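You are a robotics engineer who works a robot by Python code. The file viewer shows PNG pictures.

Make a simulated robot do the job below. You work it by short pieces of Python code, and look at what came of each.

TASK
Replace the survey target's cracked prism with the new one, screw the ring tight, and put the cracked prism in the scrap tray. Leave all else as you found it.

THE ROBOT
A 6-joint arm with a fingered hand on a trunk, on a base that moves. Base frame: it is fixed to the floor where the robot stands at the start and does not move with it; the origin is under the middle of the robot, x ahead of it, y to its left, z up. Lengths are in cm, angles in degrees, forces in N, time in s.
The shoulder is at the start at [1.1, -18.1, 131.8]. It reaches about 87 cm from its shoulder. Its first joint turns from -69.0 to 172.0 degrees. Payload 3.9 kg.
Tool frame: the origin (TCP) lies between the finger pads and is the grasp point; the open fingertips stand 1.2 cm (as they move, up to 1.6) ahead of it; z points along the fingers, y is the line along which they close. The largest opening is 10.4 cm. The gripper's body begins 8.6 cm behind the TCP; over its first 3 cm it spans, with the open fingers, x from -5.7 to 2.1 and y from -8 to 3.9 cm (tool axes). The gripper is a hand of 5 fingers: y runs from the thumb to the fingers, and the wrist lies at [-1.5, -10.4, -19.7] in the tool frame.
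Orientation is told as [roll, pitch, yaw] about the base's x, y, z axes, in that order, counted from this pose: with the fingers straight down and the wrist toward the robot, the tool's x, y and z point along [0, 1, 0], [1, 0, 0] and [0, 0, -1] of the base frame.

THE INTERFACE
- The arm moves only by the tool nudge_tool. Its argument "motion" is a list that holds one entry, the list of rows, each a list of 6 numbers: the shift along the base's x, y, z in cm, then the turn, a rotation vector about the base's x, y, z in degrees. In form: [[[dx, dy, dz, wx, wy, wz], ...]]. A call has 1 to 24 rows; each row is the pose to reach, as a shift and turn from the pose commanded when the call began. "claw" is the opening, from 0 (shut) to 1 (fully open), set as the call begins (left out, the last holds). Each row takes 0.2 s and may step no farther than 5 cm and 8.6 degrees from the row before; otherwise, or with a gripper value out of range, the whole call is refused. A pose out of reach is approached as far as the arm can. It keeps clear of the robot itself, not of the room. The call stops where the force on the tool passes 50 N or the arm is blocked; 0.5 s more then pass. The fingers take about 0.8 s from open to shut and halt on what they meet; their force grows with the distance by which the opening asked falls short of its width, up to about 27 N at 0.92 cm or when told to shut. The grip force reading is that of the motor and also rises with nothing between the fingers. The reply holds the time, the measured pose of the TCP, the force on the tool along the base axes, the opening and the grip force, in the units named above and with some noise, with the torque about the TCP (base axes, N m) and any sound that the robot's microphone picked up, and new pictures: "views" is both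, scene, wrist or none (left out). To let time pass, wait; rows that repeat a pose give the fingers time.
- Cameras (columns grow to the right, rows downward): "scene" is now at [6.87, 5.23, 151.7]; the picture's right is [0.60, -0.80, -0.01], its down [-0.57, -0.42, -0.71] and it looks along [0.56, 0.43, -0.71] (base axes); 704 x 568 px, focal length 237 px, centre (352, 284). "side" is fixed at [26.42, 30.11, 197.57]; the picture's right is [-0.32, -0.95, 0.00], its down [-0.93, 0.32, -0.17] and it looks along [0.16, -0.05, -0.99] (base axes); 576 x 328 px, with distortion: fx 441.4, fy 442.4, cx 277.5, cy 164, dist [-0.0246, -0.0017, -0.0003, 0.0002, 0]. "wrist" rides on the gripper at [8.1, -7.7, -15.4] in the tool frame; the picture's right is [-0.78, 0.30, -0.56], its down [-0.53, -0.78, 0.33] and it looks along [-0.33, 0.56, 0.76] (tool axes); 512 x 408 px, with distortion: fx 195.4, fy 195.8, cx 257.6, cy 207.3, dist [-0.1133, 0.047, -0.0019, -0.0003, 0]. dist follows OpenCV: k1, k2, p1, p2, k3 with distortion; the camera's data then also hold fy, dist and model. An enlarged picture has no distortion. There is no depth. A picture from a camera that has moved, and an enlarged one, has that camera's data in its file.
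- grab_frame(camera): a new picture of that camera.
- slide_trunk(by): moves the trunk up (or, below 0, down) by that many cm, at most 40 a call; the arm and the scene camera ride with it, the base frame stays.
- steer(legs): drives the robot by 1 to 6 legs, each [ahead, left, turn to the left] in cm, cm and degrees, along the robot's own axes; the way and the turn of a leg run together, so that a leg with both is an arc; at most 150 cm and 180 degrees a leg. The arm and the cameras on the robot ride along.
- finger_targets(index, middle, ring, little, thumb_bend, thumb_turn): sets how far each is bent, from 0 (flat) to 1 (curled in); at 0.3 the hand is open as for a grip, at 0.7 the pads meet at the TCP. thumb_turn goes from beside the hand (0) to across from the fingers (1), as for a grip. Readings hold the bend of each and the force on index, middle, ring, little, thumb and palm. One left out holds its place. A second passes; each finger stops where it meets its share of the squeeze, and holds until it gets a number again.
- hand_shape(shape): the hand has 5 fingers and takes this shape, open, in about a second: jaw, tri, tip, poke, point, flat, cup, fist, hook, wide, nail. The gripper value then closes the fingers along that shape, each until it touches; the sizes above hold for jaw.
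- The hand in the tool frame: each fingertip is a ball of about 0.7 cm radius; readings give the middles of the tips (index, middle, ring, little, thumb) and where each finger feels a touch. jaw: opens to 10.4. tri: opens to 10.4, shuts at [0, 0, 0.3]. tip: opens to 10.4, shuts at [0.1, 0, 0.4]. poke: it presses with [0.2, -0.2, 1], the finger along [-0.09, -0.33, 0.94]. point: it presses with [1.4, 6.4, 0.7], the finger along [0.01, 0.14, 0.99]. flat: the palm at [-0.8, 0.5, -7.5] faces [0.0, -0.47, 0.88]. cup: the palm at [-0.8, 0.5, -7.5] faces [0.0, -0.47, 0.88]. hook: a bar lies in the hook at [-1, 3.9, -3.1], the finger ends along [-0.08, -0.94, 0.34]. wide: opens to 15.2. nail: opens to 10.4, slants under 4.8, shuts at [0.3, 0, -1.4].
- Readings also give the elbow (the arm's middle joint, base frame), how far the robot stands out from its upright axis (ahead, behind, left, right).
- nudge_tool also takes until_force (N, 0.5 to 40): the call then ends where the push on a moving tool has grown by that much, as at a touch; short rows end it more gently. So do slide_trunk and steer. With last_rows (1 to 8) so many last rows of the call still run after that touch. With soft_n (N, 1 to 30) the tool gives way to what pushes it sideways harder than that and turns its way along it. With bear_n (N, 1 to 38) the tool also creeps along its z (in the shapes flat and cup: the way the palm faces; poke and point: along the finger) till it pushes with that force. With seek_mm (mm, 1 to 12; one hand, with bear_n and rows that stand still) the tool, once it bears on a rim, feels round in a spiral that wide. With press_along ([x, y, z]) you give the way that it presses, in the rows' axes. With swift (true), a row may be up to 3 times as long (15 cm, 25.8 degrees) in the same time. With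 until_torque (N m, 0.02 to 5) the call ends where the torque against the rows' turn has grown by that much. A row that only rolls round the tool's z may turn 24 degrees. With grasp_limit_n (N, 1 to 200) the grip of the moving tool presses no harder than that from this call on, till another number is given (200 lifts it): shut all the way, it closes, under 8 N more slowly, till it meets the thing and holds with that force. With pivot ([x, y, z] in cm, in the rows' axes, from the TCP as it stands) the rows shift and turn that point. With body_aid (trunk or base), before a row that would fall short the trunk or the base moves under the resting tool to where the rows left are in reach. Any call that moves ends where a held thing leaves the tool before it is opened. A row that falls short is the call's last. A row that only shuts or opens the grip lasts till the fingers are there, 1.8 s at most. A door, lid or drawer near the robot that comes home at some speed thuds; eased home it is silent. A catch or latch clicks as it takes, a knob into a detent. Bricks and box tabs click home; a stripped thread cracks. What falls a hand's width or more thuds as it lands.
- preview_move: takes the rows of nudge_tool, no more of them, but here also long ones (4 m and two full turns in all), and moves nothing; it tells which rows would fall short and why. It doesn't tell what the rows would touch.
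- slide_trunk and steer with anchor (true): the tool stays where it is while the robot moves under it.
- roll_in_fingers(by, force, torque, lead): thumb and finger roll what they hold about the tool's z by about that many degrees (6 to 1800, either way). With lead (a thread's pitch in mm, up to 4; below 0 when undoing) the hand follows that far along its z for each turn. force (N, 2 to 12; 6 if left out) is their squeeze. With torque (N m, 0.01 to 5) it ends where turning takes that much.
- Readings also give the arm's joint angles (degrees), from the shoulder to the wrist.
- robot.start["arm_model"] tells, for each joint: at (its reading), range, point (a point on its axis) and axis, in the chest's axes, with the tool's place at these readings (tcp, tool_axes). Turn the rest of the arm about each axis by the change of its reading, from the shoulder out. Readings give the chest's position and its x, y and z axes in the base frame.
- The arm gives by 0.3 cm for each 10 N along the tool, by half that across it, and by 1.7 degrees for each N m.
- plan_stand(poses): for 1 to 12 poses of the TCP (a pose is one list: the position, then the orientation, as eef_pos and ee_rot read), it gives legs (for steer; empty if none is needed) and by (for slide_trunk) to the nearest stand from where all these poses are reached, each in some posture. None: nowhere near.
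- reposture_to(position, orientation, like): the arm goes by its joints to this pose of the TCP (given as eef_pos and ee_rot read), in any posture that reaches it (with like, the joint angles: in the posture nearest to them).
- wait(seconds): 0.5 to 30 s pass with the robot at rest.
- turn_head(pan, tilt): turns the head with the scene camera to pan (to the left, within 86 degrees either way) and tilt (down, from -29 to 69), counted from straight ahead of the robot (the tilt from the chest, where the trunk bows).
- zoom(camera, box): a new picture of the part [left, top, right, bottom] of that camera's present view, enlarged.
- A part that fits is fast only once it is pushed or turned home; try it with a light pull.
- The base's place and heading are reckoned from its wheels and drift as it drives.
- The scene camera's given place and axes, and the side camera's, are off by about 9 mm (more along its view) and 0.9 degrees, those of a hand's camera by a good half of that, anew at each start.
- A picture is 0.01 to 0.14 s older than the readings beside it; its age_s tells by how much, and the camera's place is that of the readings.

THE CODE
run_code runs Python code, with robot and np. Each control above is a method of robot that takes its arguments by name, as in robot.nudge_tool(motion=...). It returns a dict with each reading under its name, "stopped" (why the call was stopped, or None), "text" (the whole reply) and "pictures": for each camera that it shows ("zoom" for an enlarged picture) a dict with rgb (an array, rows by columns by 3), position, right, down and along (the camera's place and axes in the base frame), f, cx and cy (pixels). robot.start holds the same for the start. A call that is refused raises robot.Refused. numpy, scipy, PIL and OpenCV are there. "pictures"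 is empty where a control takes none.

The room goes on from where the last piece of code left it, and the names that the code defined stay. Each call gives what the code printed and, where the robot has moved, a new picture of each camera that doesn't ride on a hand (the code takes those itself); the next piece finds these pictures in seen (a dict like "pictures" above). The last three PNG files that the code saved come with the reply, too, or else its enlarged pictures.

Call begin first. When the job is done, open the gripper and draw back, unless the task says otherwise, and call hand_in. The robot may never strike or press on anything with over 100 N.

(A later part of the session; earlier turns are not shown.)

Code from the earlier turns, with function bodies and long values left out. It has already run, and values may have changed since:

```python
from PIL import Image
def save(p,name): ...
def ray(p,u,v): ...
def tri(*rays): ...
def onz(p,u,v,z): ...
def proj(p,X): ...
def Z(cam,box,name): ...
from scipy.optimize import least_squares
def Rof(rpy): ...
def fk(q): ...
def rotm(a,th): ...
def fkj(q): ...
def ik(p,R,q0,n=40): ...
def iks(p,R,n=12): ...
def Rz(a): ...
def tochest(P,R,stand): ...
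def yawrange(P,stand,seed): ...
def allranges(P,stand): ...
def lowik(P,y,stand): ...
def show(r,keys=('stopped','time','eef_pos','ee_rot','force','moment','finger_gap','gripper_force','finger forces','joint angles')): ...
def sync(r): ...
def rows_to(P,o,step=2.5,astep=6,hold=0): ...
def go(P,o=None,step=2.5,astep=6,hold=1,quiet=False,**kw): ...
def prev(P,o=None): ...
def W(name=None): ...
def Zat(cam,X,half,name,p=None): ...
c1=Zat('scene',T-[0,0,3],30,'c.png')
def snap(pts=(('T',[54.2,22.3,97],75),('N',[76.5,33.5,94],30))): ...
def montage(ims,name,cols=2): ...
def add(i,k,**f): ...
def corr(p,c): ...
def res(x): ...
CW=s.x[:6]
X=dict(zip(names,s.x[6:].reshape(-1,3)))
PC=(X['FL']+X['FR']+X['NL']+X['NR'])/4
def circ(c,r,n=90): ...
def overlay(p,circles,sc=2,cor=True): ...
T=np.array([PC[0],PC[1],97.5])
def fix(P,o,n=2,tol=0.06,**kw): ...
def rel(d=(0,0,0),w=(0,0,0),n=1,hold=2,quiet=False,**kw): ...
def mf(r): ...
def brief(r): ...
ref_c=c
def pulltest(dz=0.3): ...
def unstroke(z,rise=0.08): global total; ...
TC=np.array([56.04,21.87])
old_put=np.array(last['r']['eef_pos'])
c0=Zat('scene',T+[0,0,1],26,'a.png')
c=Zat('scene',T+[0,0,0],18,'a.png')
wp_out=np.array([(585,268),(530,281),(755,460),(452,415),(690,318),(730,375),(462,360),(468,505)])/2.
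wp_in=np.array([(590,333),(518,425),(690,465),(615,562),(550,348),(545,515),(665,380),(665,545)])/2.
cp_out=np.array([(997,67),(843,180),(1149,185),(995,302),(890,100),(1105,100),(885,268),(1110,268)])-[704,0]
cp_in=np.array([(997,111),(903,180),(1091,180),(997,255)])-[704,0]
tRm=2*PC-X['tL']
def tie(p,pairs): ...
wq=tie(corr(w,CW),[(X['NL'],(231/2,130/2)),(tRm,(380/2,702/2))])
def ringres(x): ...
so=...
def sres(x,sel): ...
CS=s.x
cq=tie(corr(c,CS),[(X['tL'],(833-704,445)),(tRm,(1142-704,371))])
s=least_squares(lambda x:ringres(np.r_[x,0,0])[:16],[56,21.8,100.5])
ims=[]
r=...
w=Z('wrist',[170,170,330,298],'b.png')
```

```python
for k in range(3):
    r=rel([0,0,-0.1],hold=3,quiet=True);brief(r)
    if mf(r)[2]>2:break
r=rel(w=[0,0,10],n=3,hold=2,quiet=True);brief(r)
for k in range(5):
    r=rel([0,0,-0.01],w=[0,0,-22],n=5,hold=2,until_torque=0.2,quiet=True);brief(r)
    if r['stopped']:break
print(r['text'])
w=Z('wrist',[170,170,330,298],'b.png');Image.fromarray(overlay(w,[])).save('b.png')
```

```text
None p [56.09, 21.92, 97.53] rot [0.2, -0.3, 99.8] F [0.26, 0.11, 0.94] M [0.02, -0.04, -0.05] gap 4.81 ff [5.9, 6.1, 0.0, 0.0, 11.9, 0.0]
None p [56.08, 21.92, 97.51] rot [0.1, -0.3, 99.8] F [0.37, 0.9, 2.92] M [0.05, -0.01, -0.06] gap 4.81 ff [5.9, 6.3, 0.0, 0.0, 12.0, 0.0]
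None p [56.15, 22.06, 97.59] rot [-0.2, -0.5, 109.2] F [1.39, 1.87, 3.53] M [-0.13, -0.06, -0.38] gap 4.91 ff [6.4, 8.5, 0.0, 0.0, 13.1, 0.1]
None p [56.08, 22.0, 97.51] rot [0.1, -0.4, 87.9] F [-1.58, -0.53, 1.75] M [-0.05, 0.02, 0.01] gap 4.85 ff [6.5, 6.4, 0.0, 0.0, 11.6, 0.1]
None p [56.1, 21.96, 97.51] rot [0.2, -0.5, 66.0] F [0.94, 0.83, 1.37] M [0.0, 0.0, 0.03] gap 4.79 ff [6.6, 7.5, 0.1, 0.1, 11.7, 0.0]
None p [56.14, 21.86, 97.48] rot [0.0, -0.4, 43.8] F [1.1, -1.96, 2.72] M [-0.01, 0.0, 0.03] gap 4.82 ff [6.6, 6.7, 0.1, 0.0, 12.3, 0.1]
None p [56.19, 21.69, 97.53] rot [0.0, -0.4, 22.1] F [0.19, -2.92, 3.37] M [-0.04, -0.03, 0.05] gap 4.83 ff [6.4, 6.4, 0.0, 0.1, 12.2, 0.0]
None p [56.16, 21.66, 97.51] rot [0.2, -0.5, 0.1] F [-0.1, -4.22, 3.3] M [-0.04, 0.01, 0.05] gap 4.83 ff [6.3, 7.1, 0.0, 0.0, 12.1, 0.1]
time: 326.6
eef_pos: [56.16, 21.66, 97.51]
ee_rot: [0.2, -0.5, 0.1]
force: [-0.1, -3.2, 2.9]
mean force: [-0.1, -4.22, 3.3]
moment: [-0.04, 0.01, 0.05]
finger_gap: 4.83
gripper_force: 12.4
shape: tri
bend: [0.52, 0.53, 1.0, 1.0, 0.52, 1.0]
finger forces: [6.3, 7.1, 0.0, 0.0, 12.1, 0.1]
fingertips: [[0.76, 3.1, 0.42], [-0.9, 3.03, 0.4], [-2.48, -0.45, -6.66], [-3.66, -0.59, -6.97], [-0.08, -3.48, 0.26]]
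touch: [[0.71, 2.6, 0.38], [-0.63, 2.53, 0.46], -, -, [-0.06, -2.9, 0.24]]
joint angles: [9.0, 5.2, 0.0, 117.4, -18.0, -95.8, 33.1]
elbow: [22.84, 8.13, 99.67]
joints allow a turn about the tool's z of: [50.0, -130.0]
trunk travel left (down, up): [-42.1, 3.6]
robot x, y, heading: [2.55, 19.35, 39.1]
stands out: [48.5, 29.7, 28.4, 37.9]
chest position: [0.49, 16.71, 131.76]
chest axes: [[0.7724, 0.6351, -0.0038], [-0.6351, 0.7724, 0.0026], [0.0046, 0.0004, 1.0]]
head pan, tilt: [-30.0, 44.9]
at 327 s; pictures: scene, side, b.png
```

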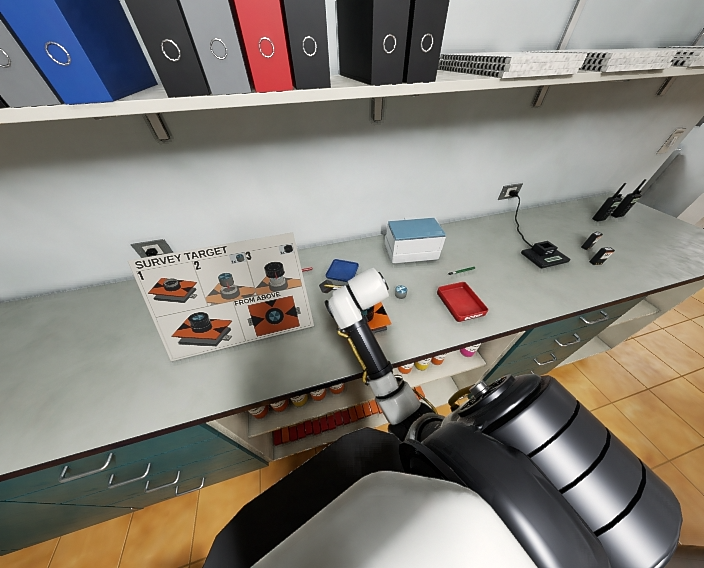

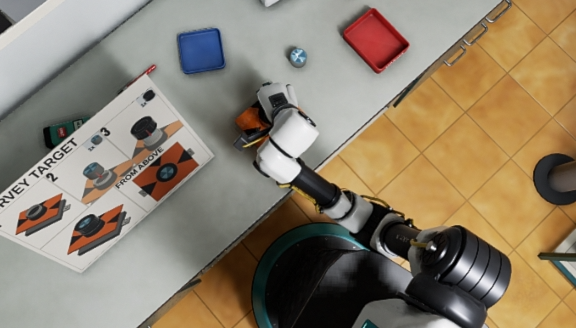

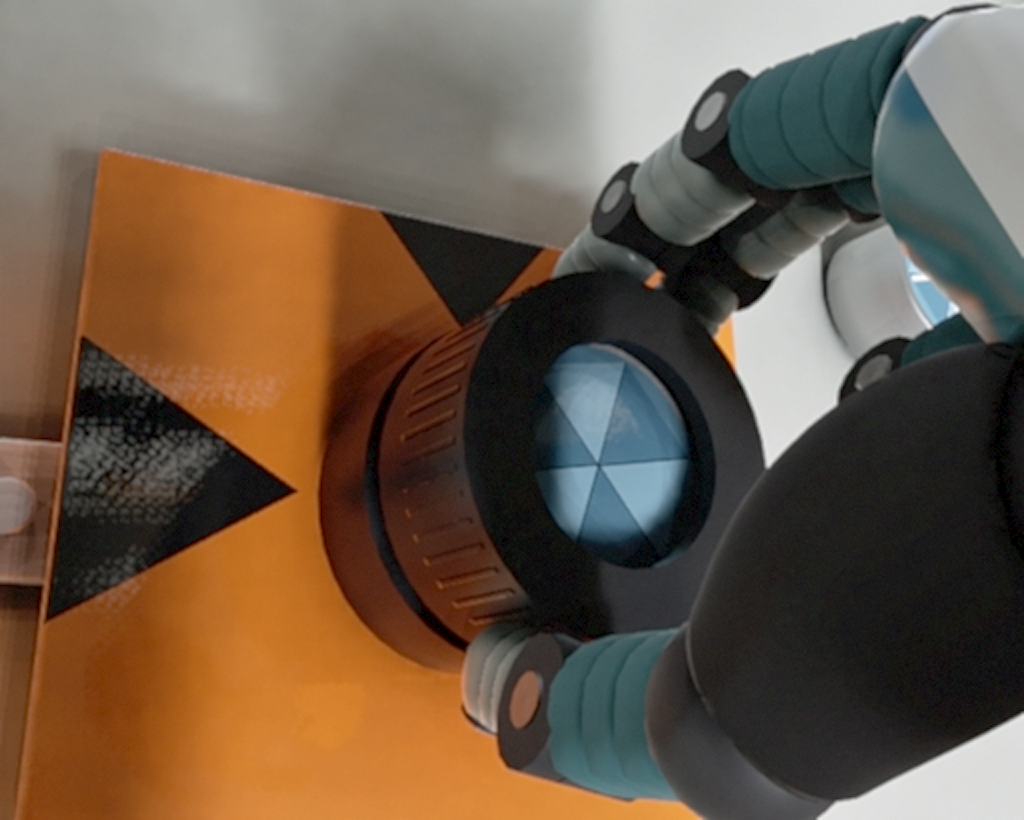

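```python
r=rel([0,0,0.2],hold=2,quiet=True)
f=pulltest();r=rel([0,0,-0.3],quiet=True);brief(r)
tot_in=110
def instroke(z,lim=0.15,grip=12,ang=100):
    global tot_in
    rel(hold=3,claw=0.75,quiet=True)
    go([TC[0],TC[1],z],[0,0,100],astep=8,hold=2,quiet=True)
    im=Zat('scene',T-[0,0,1],22,'a.png')['rgb'][60:500,100:550]
    r=rel(hold=4,claw=0,grasp_limit_n=grip,quiet=True);brief(r)
    y0=r['ee_rot'][2]
    r=rel([0,0,-0.08],w=[0,0,-ang],n=18,hold=2,until_torque=lim,quiet=True);brief(r)
    tot_in+=y0-r['ee_rot'][2]
    return r,im
ims=[]
if f<-2:
    for k in range(3):
        r,im=instroke(97.1-0.04*k,lim=0.2);ims.append(im)
        if r['stopped']:break
    montage(ims,'a.png',3)
print(tot_in)
```

```text
pull: dz -0.02 F [0.31, -2.41, -6.13]
None p [55.96, 21.67, 97.5] rot [0.1, -0.4, 0.1] F [-1.22, -3.52, -2.93] M [-0.02, 0.02, -0.01] gap 4.78 ff [5.6, 6.4, 0.0, 0.0, 12.1, 0.1]
None p [55.98, 21.97, 97.03] rot [0.1, -0.3, 100.2] F [-0.04, 0.77, 0.18] M [0.02, 0.01, -0.04] gap 4.77 ff [6.1, 6.5, 0.1, 0.0, 11.0, 0.1]
None p [56.14, 21.8, 97.12] rot [-0.2, 0.0, -0.1] F [0.34, -4.57, 0.31] M [-0.02, -0.04, 0.05] gap 4.75 ff [5.7, 6.6, 0.0, 0.0, 12.1, 0.1]
None p [56.2, 22.04, 97.05] rot [-0.3, -0.2, 100.1] F [0.08, 0.58, 0.04] M [0.0, 0.0, -0.05] gap 4.82 ff [5.7, 6.2, 0.1, 0.1, 11.1, 0.1]
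None p [56.1, 21.75, 97.08] rot [-0.2, -0.1, -0.1] F [0.69, -3.28, 0.39] M [0.01, -0.01, 0.08] gap 4.75 ff [6.6, 6.9, 0.0, 0.1, 11.5, 0.0]
None p [56.2, 21.86, 97.15] rot [-0.4, -0.1, 100.4] F [0.05, 0.4, 0.21] M [-0.04, -0.02, 0.01] gap 4.81 ff [5.0, 6.5, 0.0, 0.1, 10.8, 0.0]
None p [56.09, 21.7, 97.07] rot [-0.1, -0.1, -0.1] F [0.77, -5.32, -0.37] M [0.0, -0.02, 0.05] gap 4.8 ff [5.4, 7.3, 0.0, 0.0, 12.1, 0.1]
411.0
at 365 s; pictures: scene, side, a.png
```

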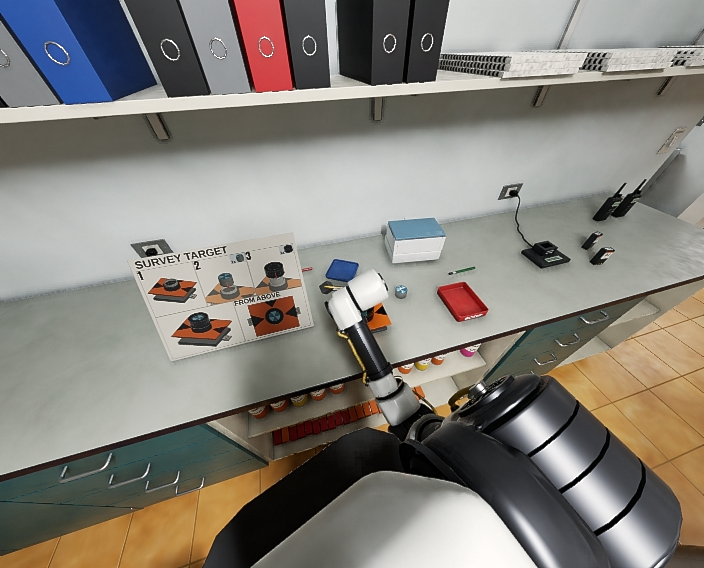

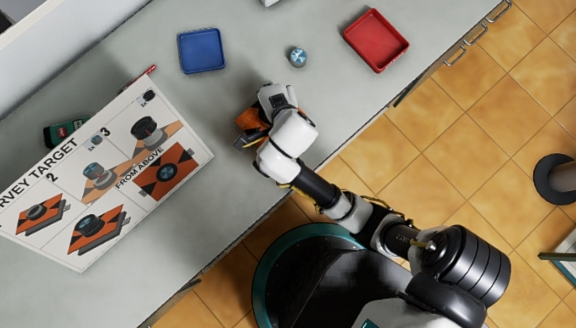

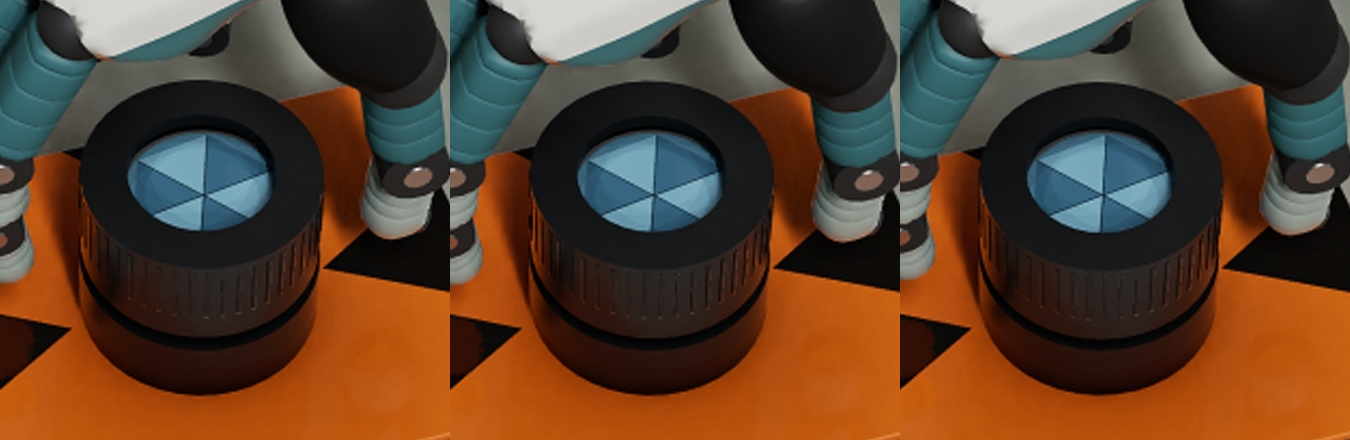

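```python
TC=np.array([56.03,21.8])
ims=[]
for k in range(6):
    r,im=instroke(96.97-0.04*k,lim=0.2);ims.append(im)
    if r['stopped']:break
montage(ims,'a.png',3)
print(tot_in)
```

```text
None p [56.14, 21.94, 96.91] rot [-0.3, -0.3, 100.1] F [-0.18, 0.58, 0.1] M [0.01, 0.01, -0.02] gap 4.8 ff [5.7, 6.7, 0.1, 0.0, 11.5, 0.0]
None p [56.11, 21.72, 97.0] rot [-0.4, 0.0, 0.2] F [0.7, -1.98, 0.65] M [0.02, -0.02, 0.05] gap 4.79 ff [6.8, 7.5, 0.1, 0.0, 12.2, 0.1]
None p [56.12, 21.66, 96.99] rot [-0.2, -0.2, 100.0] F [-0.05, 0.51, 0.14] M [-0.05, 0.04, 0.02] gap 4.94 ff [5.6, 6.5, 0.0, 0.0, 10.6, 0.0]
None p [56.04, 21.87, 96.99] rot [-0.4, -0.1, 0.2] F [-0.94, -1.91, 1.44] M [-0.01, 0.0, 0.06] gap 4.91 ff [5.1, 6.6, 0.1, 0.0, 12.7, 0.0]
None p [56.13, 21.9, 96.99] rot [-0.2, -0.1, 99.9] F [-0.08, 0.53, 0.17] M [0.0, 0.01, 0.03] gap 4.86 ff [5.7, 6.1, 0.0, 0.1, 11.7, 0.1]
None p [56.09, 21.77, 96.88] rot [-0.3, 0.1, 0.2] F [-0.36, -2.76, 0.97] M [-0.02, 0.0, 0.04] gap 4.86 ff [6.1, 5.1, 0.0, 0.0, 12.4, 0.0]
None p [56.04, 21.91, 96.95] rot [-0.2, -0.4, 100.2] F [-0.26, 0.62, 0.0] M [0.02, 0.0, 0.01] gap 4.92 ff [6.6, 6.2, 0.1, 0.1, 10.7, 0.0]
None p [56.23, 21.81, 96.83] rot [0.1, -0.2, 0.1] F [0.82, -0.4, 1.83] M [0.01, -0.01, 0.02] gap 4.82 ff [6.1, 6.5, 0.0, 0.1, 11.7, 0.0]
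None p [56.14, 21.92, 96.79] rot [-0.4, -0.1, 100.2] F [-0.07, 0.42, 0.21] M [0.08, -0.03, -0.02] gap 4.83 ff [5.0, 6.9, 0.0, 0.0, 11.4, 0.0]
None p [56.12, 21.77, 96.67] rot [-0.4, 0.0, -0.2] F [-0.01, -2.72, 0.2] M [0.03, -0.02, 0.01] gap 4.81 ff [5.2, 6.1, 0.0, 0.0, 12.0, 0.1]
None p [56.08, 21.8, 96.82] rot [-0.2, -0.2, 100.2] F [-0.16, 0.22, -0.04] M [0.02, 0.03, 0.0] gap 5.02 ff [5.3, 6.1, 0.0, 0.0, 11.2, 0.0]
None p [56.07, 21.82, 96.66] rot [0.0, 0.1, 0.1] F [-3.65, -1.31, 1.13] M [-0.03, -0.06, 0.06] gap 4.89 ff [4.6, 5.0, 0.0, 0.0, 13.0, 0.0]
1011.0
at 436 s; pictures: scene, side, a.png
```

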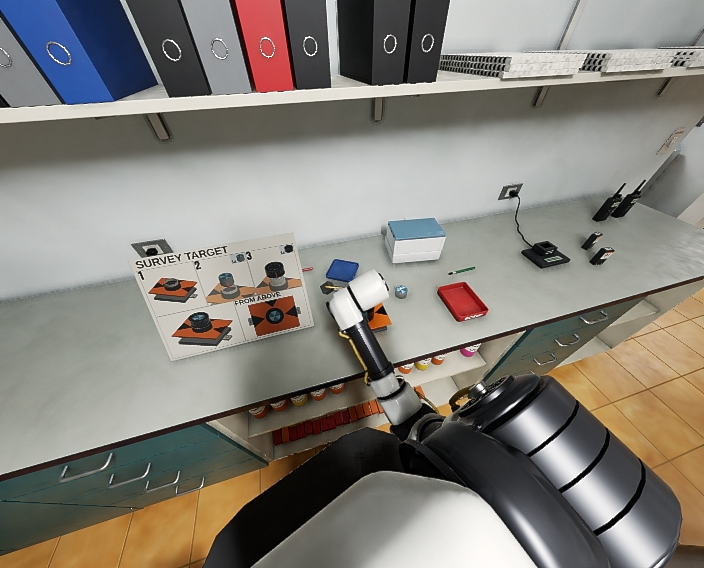

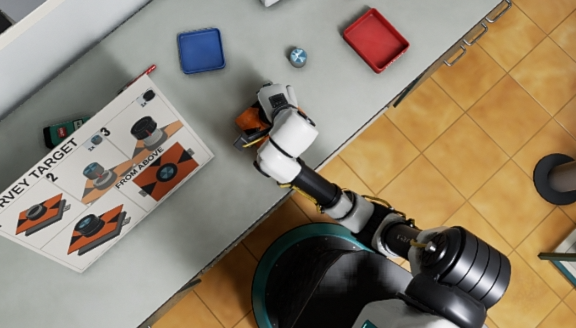

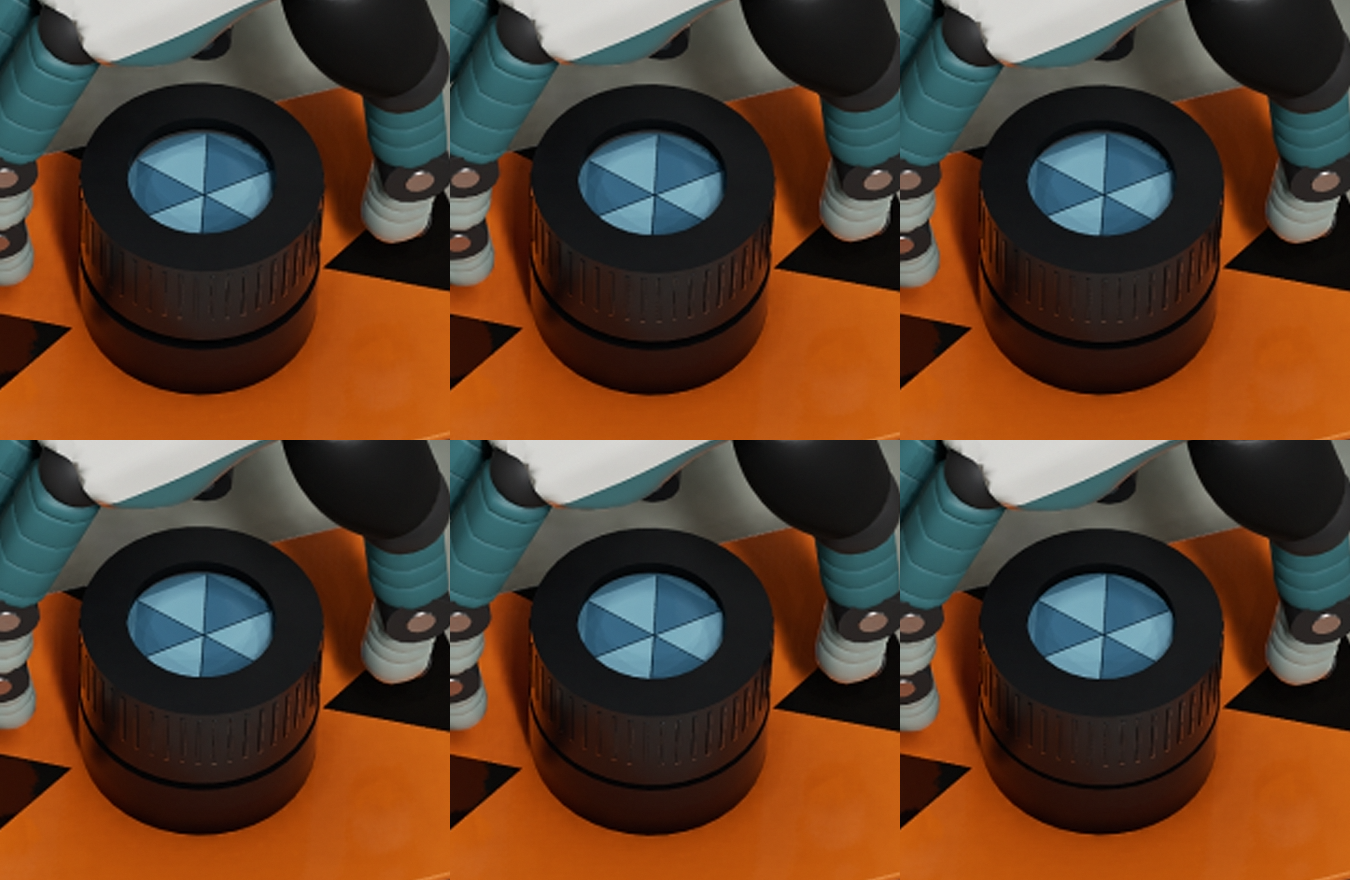

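```python
rel(hold=3,claw=0.75,quiet=True)
go([TC[0],TC[1],96.7],[0,0,100],astep=8,hold=2,quiet=True)
r=rel(hold=5,claw=0,grasp_limit_n=22,quiet=True);brief(r)
for k in range(20):
    r=rel([0,0,-0.002],w=[0,0,-5],n=2,hold=2,quiet=True,until_torque=0.4);brief(r)
    if r['stopped'] or r['moment'][2]>0.3:break
print(r['text'])
c=Zat('scene',T-[0,0,1],22,'a.png')
```

```text
None p [56.01, 21.87, 96.77] rot [-0.1, -0.2, 100.3] F [-0.14, 0.28, -0.08] M [0.02, 0.01, 0.06] gap 4.52 ff [11.2, 10.3, 0.0, 0.1, 21.5, 0.1]
None p [56.03, 21.89, 96.78] rot [0.0, -0.4, 95.4] F [-0.97, -0.46, 0.2] M [-0.04, 0.02, 0.07] gap 4.51 ff [10.9, 9.9, 0.1, 0.0, 21.4, 0.0]
None p [56.0, 21.89, 96.77] rot [0.2, -0.1, 90.4] F [-1.04, -0.91, 0.4] M [0.04, 0.0, 0.04] gap 4.48 ff [10.9, 10.7, 0.0, 0.0, 21.9, 0.0]
None p [55.98, 21.89, 96.77] rot [0.0, -0.4, 85.2] F [-2.09, -0.53, 0.28] M [0.03, -0.01, 0.06] gap 4.48 ff [10.8, 10.5, 0.0, 0.0, 22.0, 0.1]
None p [55.99, 21.88, 96.78] rot [-0.1, -0.1, 80.3] F [-1.97, 0.39, -0.07] M [0.1, -0.02, 0.05] gap 4.47 ff [11.1, 10.6, 0.1, 0.1, 21.3, 0.1]
None p [55.99, 21.87, 96.77] rot [0.0, -0.3, 75.5] F [-1.89, 2.27, 0.34] M [0.01, -0.01, 0.0] gap 4.47 ff [11.6, 11.0, 0.1, 0.0, 20.9, 0.0]
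None p [55.99, 21.88, 96.77] rot [0.1, -0.3, 70.4] F [-2.1, 0.55, 0.17] M [0.04, -0.01, 0.0] gap 4.45 ff [10.8, 10.1, 0.1, 0.0, 21.6, 0.1]
None p [56.0, 21.87, 96.77] rot [-0.1, -0.2, 65.1] F [-1.88, 0.15, -0.07] M [0.02, -0.01, 0.02] gap 4.44 ff [11.0, 10.3, 0.0, 0.0, 21.6, 0.1]
None p [56.01, 21.87, 96.77] rot [0.1, 0.0, 60.3] F [-2.49, -0.1, 0.46] M [0.08, -0.03, 0.03] gap 4.44 ff [10.8, 10.0, 0.0, 0.1, 21.8, 0.0]
None p [56.04, 21.85, 96.76] rot [0.1, -0.3, 55.3] F [-1.49, -0.62, 0.3] M [-0.01, 0.0, 0.05] gap 4.44 ff [10.9, 10.8, 0.1, 0.0, 21.9, 0.0]
None p [56.03, 21.86, 96.77] rot [-0.2, 0.0, 50.4] F [-0.94, -1.03, 1.2] M [0.03, -0.06, 0.0] gap 4.44 ff [11.0, 10.3, 0.1, 0.1, 21.3, 0.1]
None p [56.03, 21.85, 96.77] rot [0.0, 0.0, 45.3] F [-1.96, -0.05, 0.55] M [0.03, 0.01, 0.12] gap 4.44 ff [10.8, 10.1, 0.1, 0.0, 21.7, 0.0]
None p [56.0, 21.89, 96.77] rot [-0.2, 0.0, 40.4] F [-2.05, -0.43, 0.35] M [0.01, -0.03, 0.13] gap 4.42 ff [10.7, 10.0, 0.0, 0.0, 22.0, 0.1]
None p [56.0, 21.87, 96.78] rot [0.1, -0.2, 35.5] F [-2.76, 0.08, -0.32] M [0.02, 0.0, 0.2] gap 4.42 ff [10.8, 9.4, 0.0, 0.0, 22.2, 0.1]
None p [56.0, 21.86, 96.76] rot [-0.1, -0.2, 30.6] F [-2.5, 0.38, 0.49] M [0.0, 0.02, 0.28] gap 4.38 ff [10.9, 9.4, 0.0, 0.1, 22.3, 0.0]
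None p [56.0, 21.86, 96.78] rot [-0.2, 0.1, 25.5] F [-1.75, -0.7, 0.23] M [0.04, -0.03, 0.35] gap 4.42 ff [10.6, 9.3, 0.1, 0.0, 22.5, 0.0]
time: 457.4
eef_pos: [56.0, 21.86, 96.78]
ee_rot: [-0.2, 0.1, 25.5]
force: [-2.5, -0.6, 1.1]
mean force: [-1.75, -0.7, 0.23]
moment: [0.04, -0.03, 0.35]
finger_gap: 4.42
gripper_force: 22.0
shape: tri
bend: [0.51, 0.52, 1.0, 1.0, 0.55, 1.0]
finger forces: [10.6, 9.3, 0.1, 0.0, 22.5, 0.0]
fingertips: [[0.94, 3.09, 0.43], [-0.82, 3.15, 0.39], [-2.49, -0.45, -6.6], [-3.8, -0.56, -7.07], [-0.16, -3.29, 0.3]]
touch: [[0.8, 2.7, 0.4], [-0.73, 2.65, 0.38], -, -, [0.02, -2.82, 0.3]]
joint angles: [3.8, 18.2, 0.0, 122.2, 6.7, -89.9, 20.7]
elbow: [25.46, 0.56, 100.75]
joints allow a turn about the tool's z of: [80.0, -110.0]
trunk travel left (down, up): [-42.1, 3.6]
robot x, y, heading: [2.55, 19.35, 39.1]
stands out: [49.5, 29.7, 28.4, 38.2]
chest position: [0.55, 16.73, 131.7]
chest axes: [[0.7724, 0.6351, -0.0043], [-0.6351, 0.7724, 0.0025], [0.0049, 0.0009, 1.0]]
head pan, tilt: [-30.0, 44.9]
at 457 s; pictures: scene, side, a.png
```

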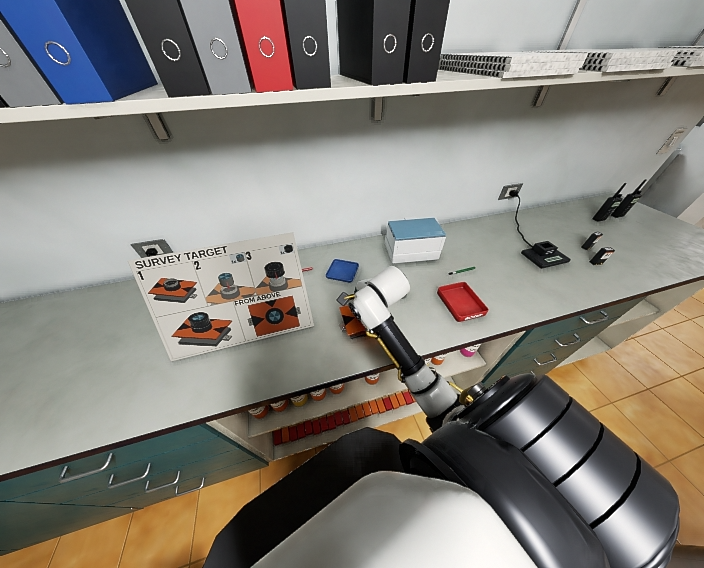

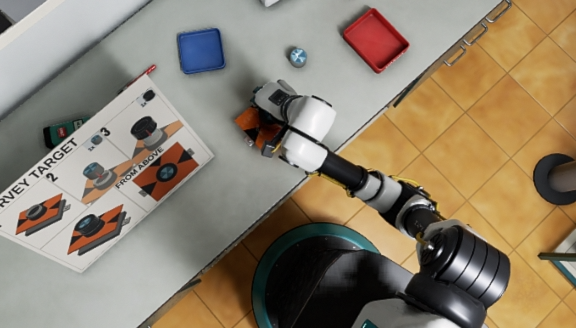

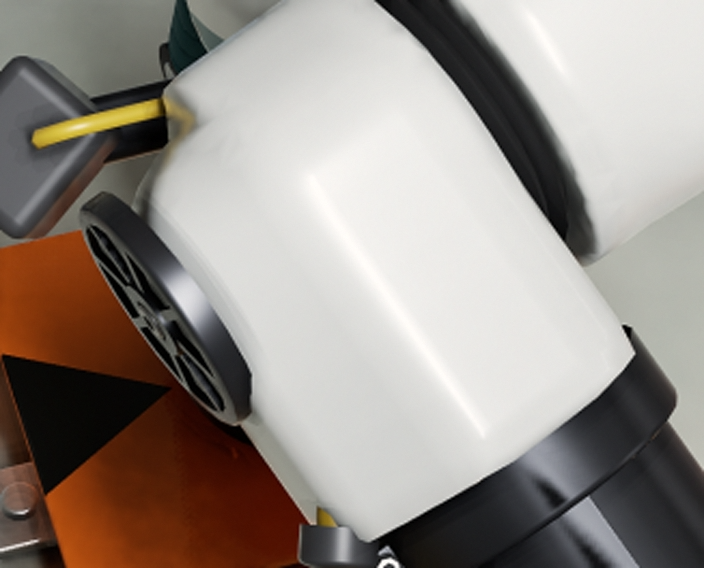

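```python
r=rel(hold=2,claw=0,grasp_limit_n=27,quiet=True);brief(r)
w_a=Z('wrist',[200,190,300,270],'a.png')
for k in range(10):
    r=rel(w=[0,0,-2],n=1,hold=3,quiet=True);brief(r)
    if r['stopped'] or r['moment'][2]>0.6:break
print(r['text'])
w_b=Z('wrist',[200,190,300,270],'a.png')
montage([overlay(w_a,[],1),overlay(w_b,[],1)],'a.png')
```

```text
None p [56.02, 21.86, 96.77] rot [-0.2, 0.2, 25.5] F [-2.04, -0.55, -0.19] M [-0.03, 0.03, 0.35] gap 4.26 ff [14.3, 11.1, 0.1, 0.0, 27.1, 0.0]
None p [56.01, 21.83, 96.76] rot [-0.1, 0.1, 23.6] F [-0.04, -0.82, 0.11] M [0.02, 0.02, 0.34] gap 4.28 ff [14.9, 11.7, 0.1, 0.1, 26.8, 0.0]
None p [55.99, 21.86, 96.75] rot [0.0, 0.1, 21.6] F [1.39, -2.41, 0.84] M [0.01, -0.01, 0.38] gap 4.28 ff [14.7, 12.3, 0.0, 0.0, 27.3, 0.0]
None p [55.99, 21.85, 96.75] rot [0.0, 0.2, 19.8] F [1.68, -1.57, 1.5] M [0.02, 0.0, 0.35] gap 4.28 ff [14.9, 12.5, 0.0, 0.0, 26.9, 0.0]
None p [56.05, 21.72, 96.73] rot [-0.1, 0.0, 17.7] F [1.11, -2.05, 0.11] M [-0.02, 0.04, 0.44] gap 4.23 ff [14.8, 12.6, 0.0, 0.0, 27.9, 0.0]
None p [56.06, 21.73, 96.73] rot [0.0, -0.1, 16.3] F [-1.55, -1.1, -0.3] M [0.0, -0.05, 0.56] gap 4.19 ff [14.1, 11.7, 0.1, 0.1, 29.0, 0.0]
None p [56.05, 21.76, 96.74] rot [0.1, 0.1, 14.6] F [-2.05, -1.1, -0.06] M [0.07, -0.06, 0.74] gap 4.13 ff [13.9, 11.5, 0.0, 0.1, 29.9, 0.1]
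time: 463.7
eef_pos: [56.05, 21.76, 96.74]
ee_rot: [0.1, 0.1, 14.6]
force: [-3.2, -0.6, 0.7]
mean force: [-2.05, -1.1, -0.06]
moment: [0.07, -0.06, 0.74]
finger_gap: 4.13
gripper_force: 27.2
shape: tri
bend: [0.52, 0.52, 1.0, 1.0, 0.58, 1.0]
finger forces: [13.9, 11.5, 0.0, 0.1, 29.9, 0.1]
fingertips: [[0.98, 2.97, 0.42], [-0.88, 3.07, 0.41], [-2.49, -0.45, -6.6], [-3.8, -0.56, -7.07], [-0.33, -3.31, 0.27]]
touch: [[0.93, 2.64, 0.4], [-0.84, 2.76, 0.38], -, -, [-0.24, -2.87, 0.32]]
joint angles: [5.7, 11.9, 0.0, 120.4, -4.3, -92.4, 25.9]
elbow: [24.28, 3.93, 100.05]
joints allow a turn about the tool's z of: [70.0, -120.0]
trunk travel left (down, up): [-42.1, 3.6]
robot x, y, heading: [2.55, 19.35, 39.1]
stands out: [49.1, 29.7, 28.4, 38.2]
chest position: [0.54, 16.83, 131.77]
chest axes: [[0.7723, 0.6352, -0.0042], [-0.6352, 0.7724, 0.0025], [0.0049, 0.0008, 1.0]]
head pan, tilt: [-30.0, 44.9]
at 464 s; pictures: scene, side, a.png
```

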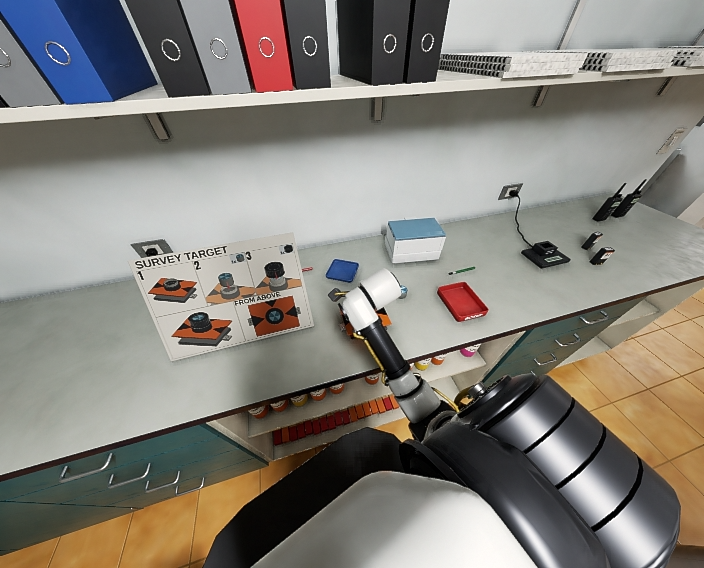

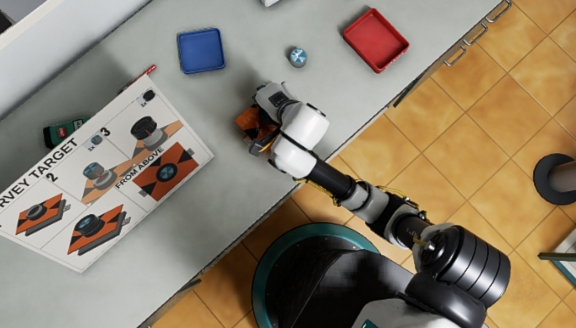

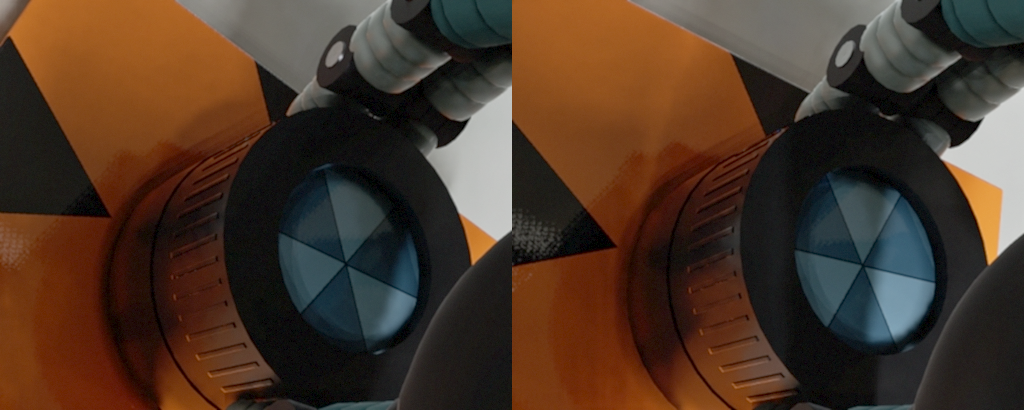

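```python
r=rel(hold=4,claw=0.75,quiet=True);brief(r)
r=rel([0,0,5.5],n=4,hold=1,quiet=True);brief(r)
r=go([old_put[0],old_put[1],101],[0,0,35],step=2.5,hold=2)
c=Z('scene',[c1box for c1box in ( (lambda u,v:[u-30*704/568,v-30,u+30*704/568,v+30])(*proj(robot.grab_frame(camera='scene')['pictures']['scene'],np.array([54.15,22.71,96.5]))) )],'a.png')
montage([c['rgb'],c1['rgb']],'a.png')
wo=Zat('wrist',[old_put[0],old_put[1],92],45,'b.png')
Image.fromarray(overlay(wo,[([old_put[0],old_put[1],92.5],2.1,(0,255,0))])).save('b.png')
```

```text
None p [56.05, 21.78, 96.79] rot [0.1, 0.0, 13.2] F [-0.51, -0.13, -0.47] M [0.0, 0.0, 0.0] gap 7.89 ff [0.1, 0.0, 0.0, 0.0, 0.0, 0.1]
None p [56.1, 22.01, 102.23] rot [0.0, 0.0, 13.2] F [1.1, 0.5, 0.1] M [0.0, -0.02, 0.0] gap 7.89 ff [0.0, 0.0, 0.1, 0.0, 0.0, 0.1]
{'stopped': None, 'time': 469.1, 'eef_pos': [69.39, 10.07, 100.98], 'ee_rot': [0.0, -0.1, 35.1], 'force': [1.0, 0.6, -0.4], 'moment': [0.0, -0.02, 0.01], 'finger_gap': 7.89, 'gripper_force': 0.1, 'finger forces': [0.0, 0.0, 0.1, 0.0, 0.0, 0.0], 'joint angles': [0.9, 63.8, 0.0, 104.9, 52.5, -62.0, 20.0]}
at 469 s; pictures: scene, side, a.png, b.png
```

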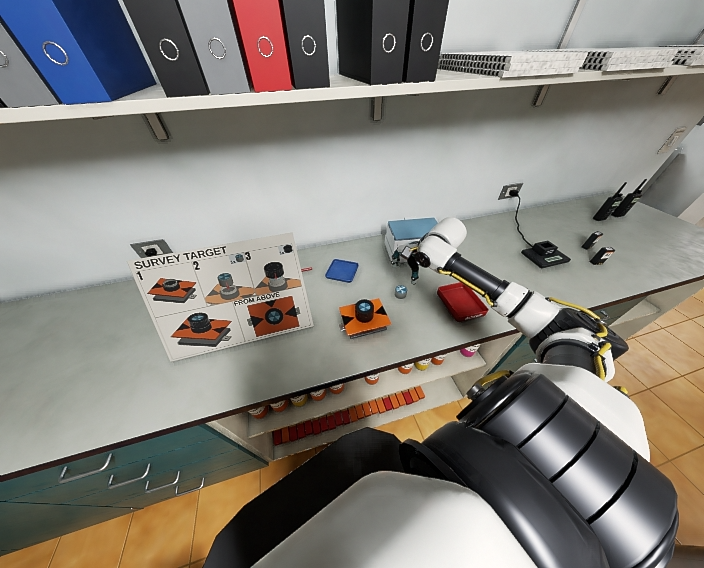

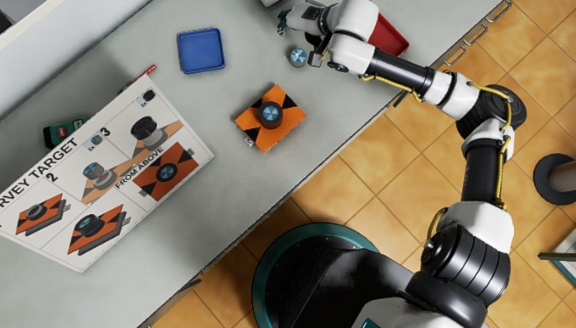

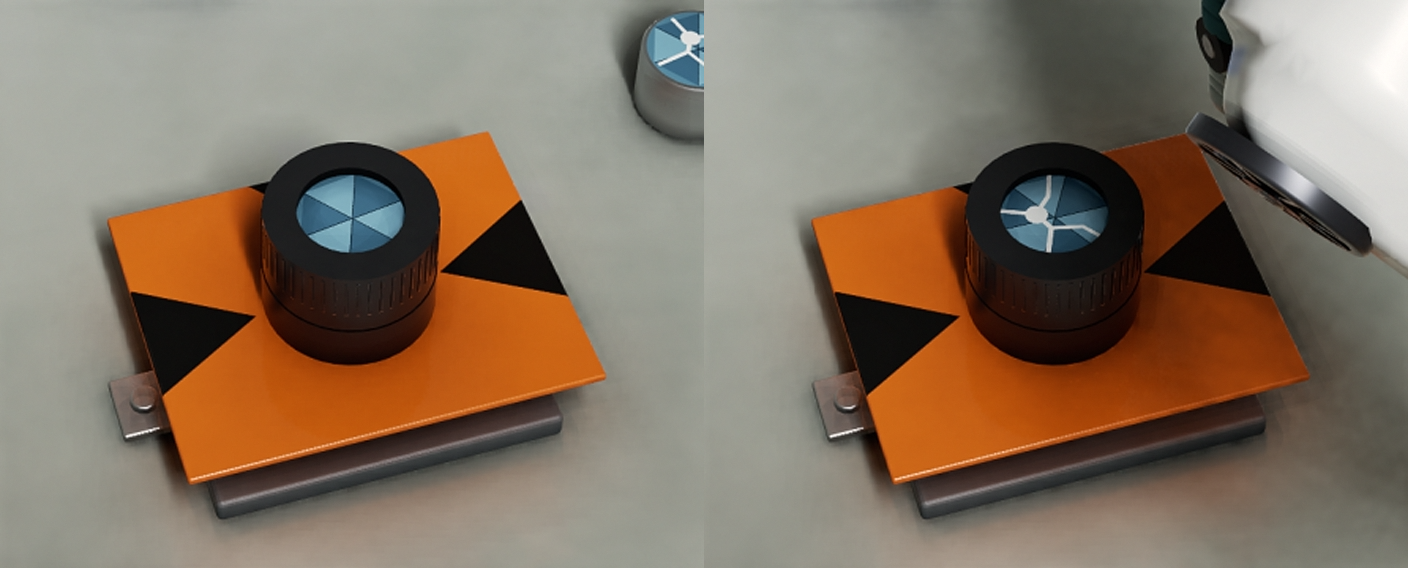

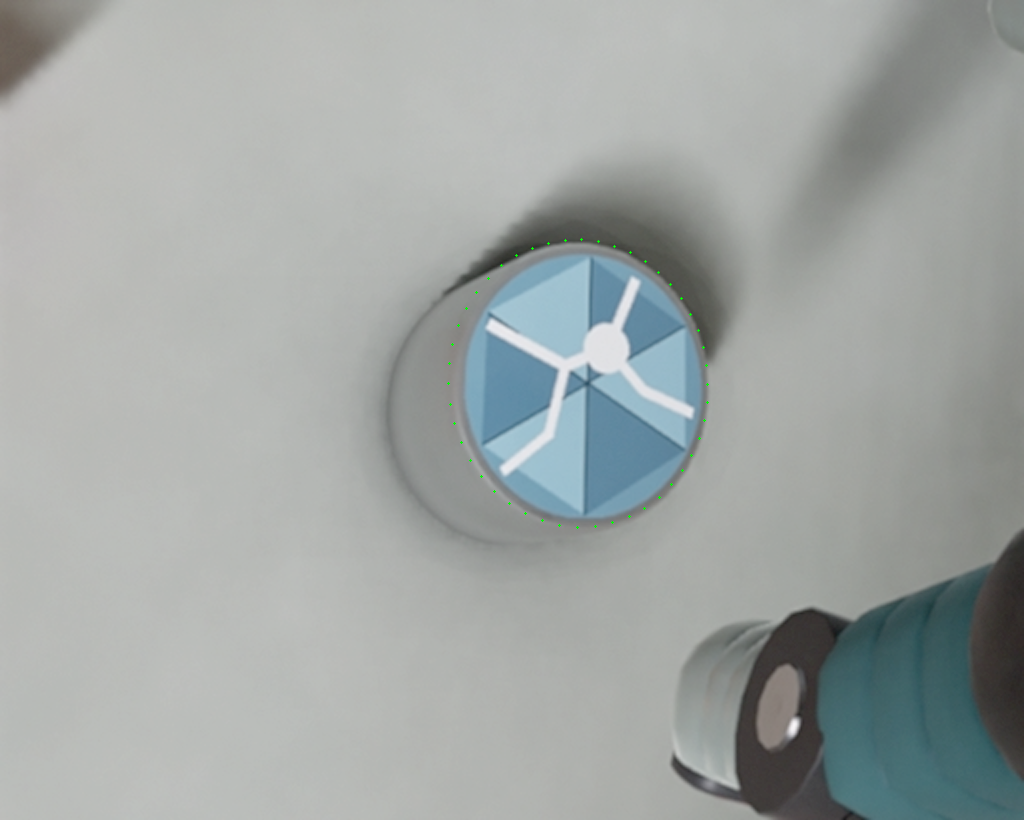

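```python
sc=corr(seen['scene'],CS)
r=rel(hold=2,claw=0.62,quiet=True)
r=go([69.42,10.08,92.2],[0,0,35],step=1.5,hold=3,until_force=3)
r=rel(hold=2,claw=0.52,quiet=True)
r=rel(hold=7,claw=0,grasp_limit_n=10,quiet=True);brief(r);print(r.get('touch'))
r=rel([0,0,1],n=2,hold=2,quiet=True);brief(r)
if r['finger_gap']>3: r=go([69.42,10.08,100],[0,0,35],step=2,hold=2)
w=Z('wrist',[170,170,330,298],'a.png')
cor=[onz(sc,*uv,92.3) for uv in [(438,287),(465,283),(488,311),(458,318)]];print(cor,np.mean(cor,0))
print('floor object',onz(seen['side'],555,180,0),onz(seen['side'],560,268,0))
S=np.mean(cor,0)
for h in (39,25,18,10):
    stand=(2.55,19.35,h,0)
    print(h,[(y,lowik((S[0],S[1],93),y,stand),lowik((S[0],S[1],100),y,stand)) for y in (0,20,40)])
```

```text
{'stopped': None, 'time': 474.7, 'eef_pos': [69.55, 10.28, 92.21], 'ee_rot': [-0.1, 0.0, 35.0], 'force': [-0.6, 0.0, -0.3], 'moment': [0.0, 0.03, -0.02], 'finger_gap': 6.46, 'gripper_force': 0.0, 'finger forces': [0.0, 0.0, 0.0, 0.1, 0.0, 0.0], 'joint angles': [2.3, 49.3, 0.0, 95.8, 43.2, -59.3, 10.1]}
None p [69.55, 10.28, 92.19] rot [-0.1, 0.0, 35.0] F [-0.13, -0.06, 0.26] M [-0.04, -0.01, 0.0] gap 3.4 ff [5.2, 4.3, 0.0, 0.0, 9.7, 0.0]
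[[0.66, 1.76, 0.42], [-0.83, 1.82, 0.39], None, None, [0.02, -2.24, 0.33]]
None p [69.44, 10.1, 93.18] rot [-0.1, 0.0, 35.0] F [0.06, 0.19, -0.51] M [-0.01, -0.03, -0.02] gap 3.4 ff [5.6, 4.3, 0.0, 0.0, 9.6, 0.0]
{'stopped': None, 'time': 480.5, 'eef_pos': [69.37, 10.25, 100.13], 'ee_rot': [-0.2, 0.0, 35.0], 'force': [-0.5, 0.1, -0.2], 'moment': [-0.03, 0.02, -0.04], 'finger_gap': 3.4, 'gripper_force': 9.6, 'finger forces': [5.6, 4.2, 0.0, 0.1, 9.6, 0.0], 'joint angles': [1.6, 61.2, 0.0, 104.0, 50.7, -62.7, 18.7]}
[array([72.  , -2.85, 92.3 ]), array([ 75.06, -12.61,  92.3 ]), array([ 62.97, -17.49,  92.3 ]), array([59.05, -7.54, 92.3 ])] [ 67.27 -10.12  92.3 ]
floor object [ 11.22 -98.3    0.  ] [-25.25 -84.07   0.  ]
39 [(0, None, None), (20, None, None), (40, None, None)]
25 [(0, [5, 48, 90, 32, -62, 29], [5, 58, 98, 39, -67, 34]), (20, [5, 54, 87, 52, -56, 3], [3, 64, 94, 58, -59, 10]), (40, [11, 55, 79, 70, -61, -27], [10, 63, 86, 75, -64, -20])]
18 [(0, [19, 34, 84, 24, -68, 15], [22, 38, 91, 27, -78, 18]), (20, [20, 39, 81, 42, -66, -8], [23, 43, 88, 45, -74, -3]), (40, [26, 40, 72, 57, -71, -35], [28, 45, 80, 59, -78, -28])]
10 [(0, [30, 21, 76, 16, -69, 5], [34, 23, 83, 17, -80, 6]), (20, [32, 25, 72, 33, -71, -18], [36, 27, 79, 34, -80, -14]), (40, [39, 27, 62, 47, -76, -43], [41, 30, 70, 47, -84, -37])]
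at 481 s; pictures: scene, side, a.png
```

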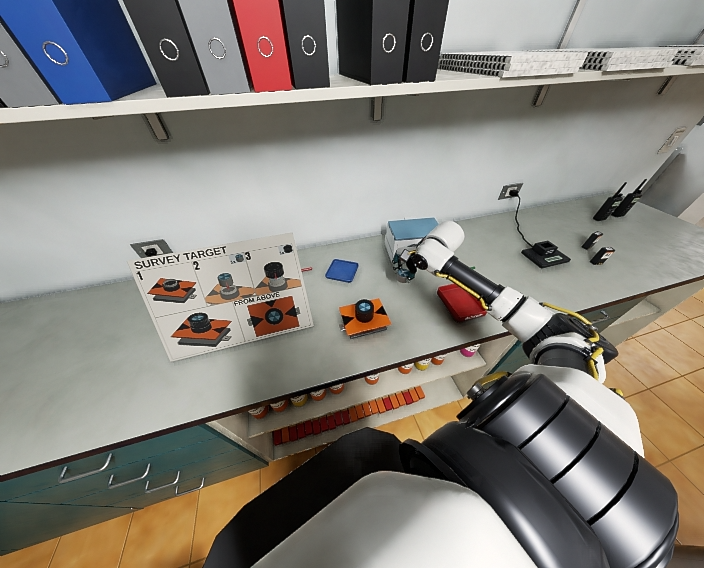

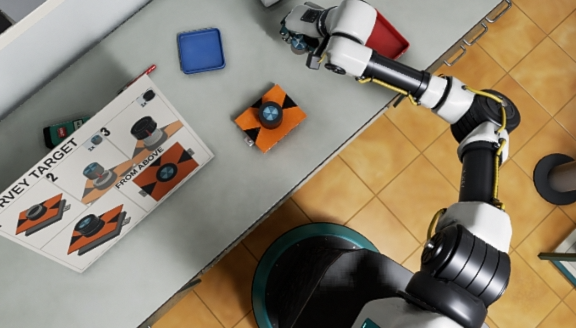

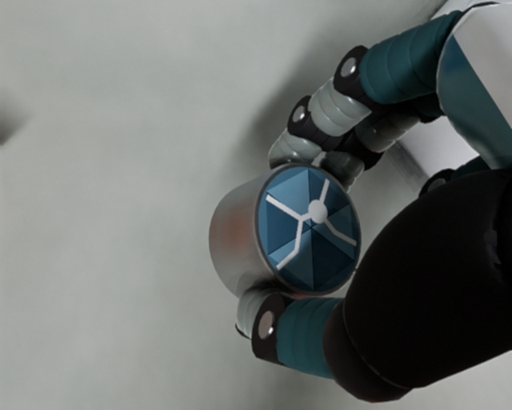

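```python
r=robot.steer(legs=[[0,0,-18]]);sync(r);show(r);print(r['robot x, y, heading'])
r=go([66,-9.5,100],[0,0,20],step=1.5,hold=2)
ws=Zat('wrist',[66,-9.5,91],85,'a.png')
Image.fromarray(overlay(ws,[([66,-9.5,90],2.1,(0,255,0))])).save('a.png')
```

```text
{'stopped': None, 'time': 481.8, 'eef_pos': [63.61, -9.64, 99.98], 'ee_rot': [-0.1, -0.1, 17.5], 'force': [-0.5, -1.0, -1.3], 'moment': [-0.03, 0.0, 0.03], 'finger_gap': 3.4, 'gripper_force': 9.7, 'finger forces': [5.4, 4.2, 0.0, 0.1, 9.6, 0.0], 'joint angles': [1.5, 61.3, 0.0, 104.0, 50.8, -62.5, 18.7]}
[2.68, 18.24, 21.6]
{'stopped': None, 'time': 482.9, 'eef_pos': [66.22, -9.46, 100.13], 'ee_rot': [0.3, -0.1, 19.7], 'force': [0.2, -0.2, -1.8], 'moment': [0.01, 0.0, -0.03], 'finger_gap': 3.4, 'gripper_force': 9.7, 'finger forces': [5.5, 4.3, 0.0, 0.0, 9.6, 0.0], 'joint angles': [11.2, 54.2, 0.0, 97.1, 50.3, -68.4, 8.3]}
at 483 s; pictures: scene, side, a.png
```

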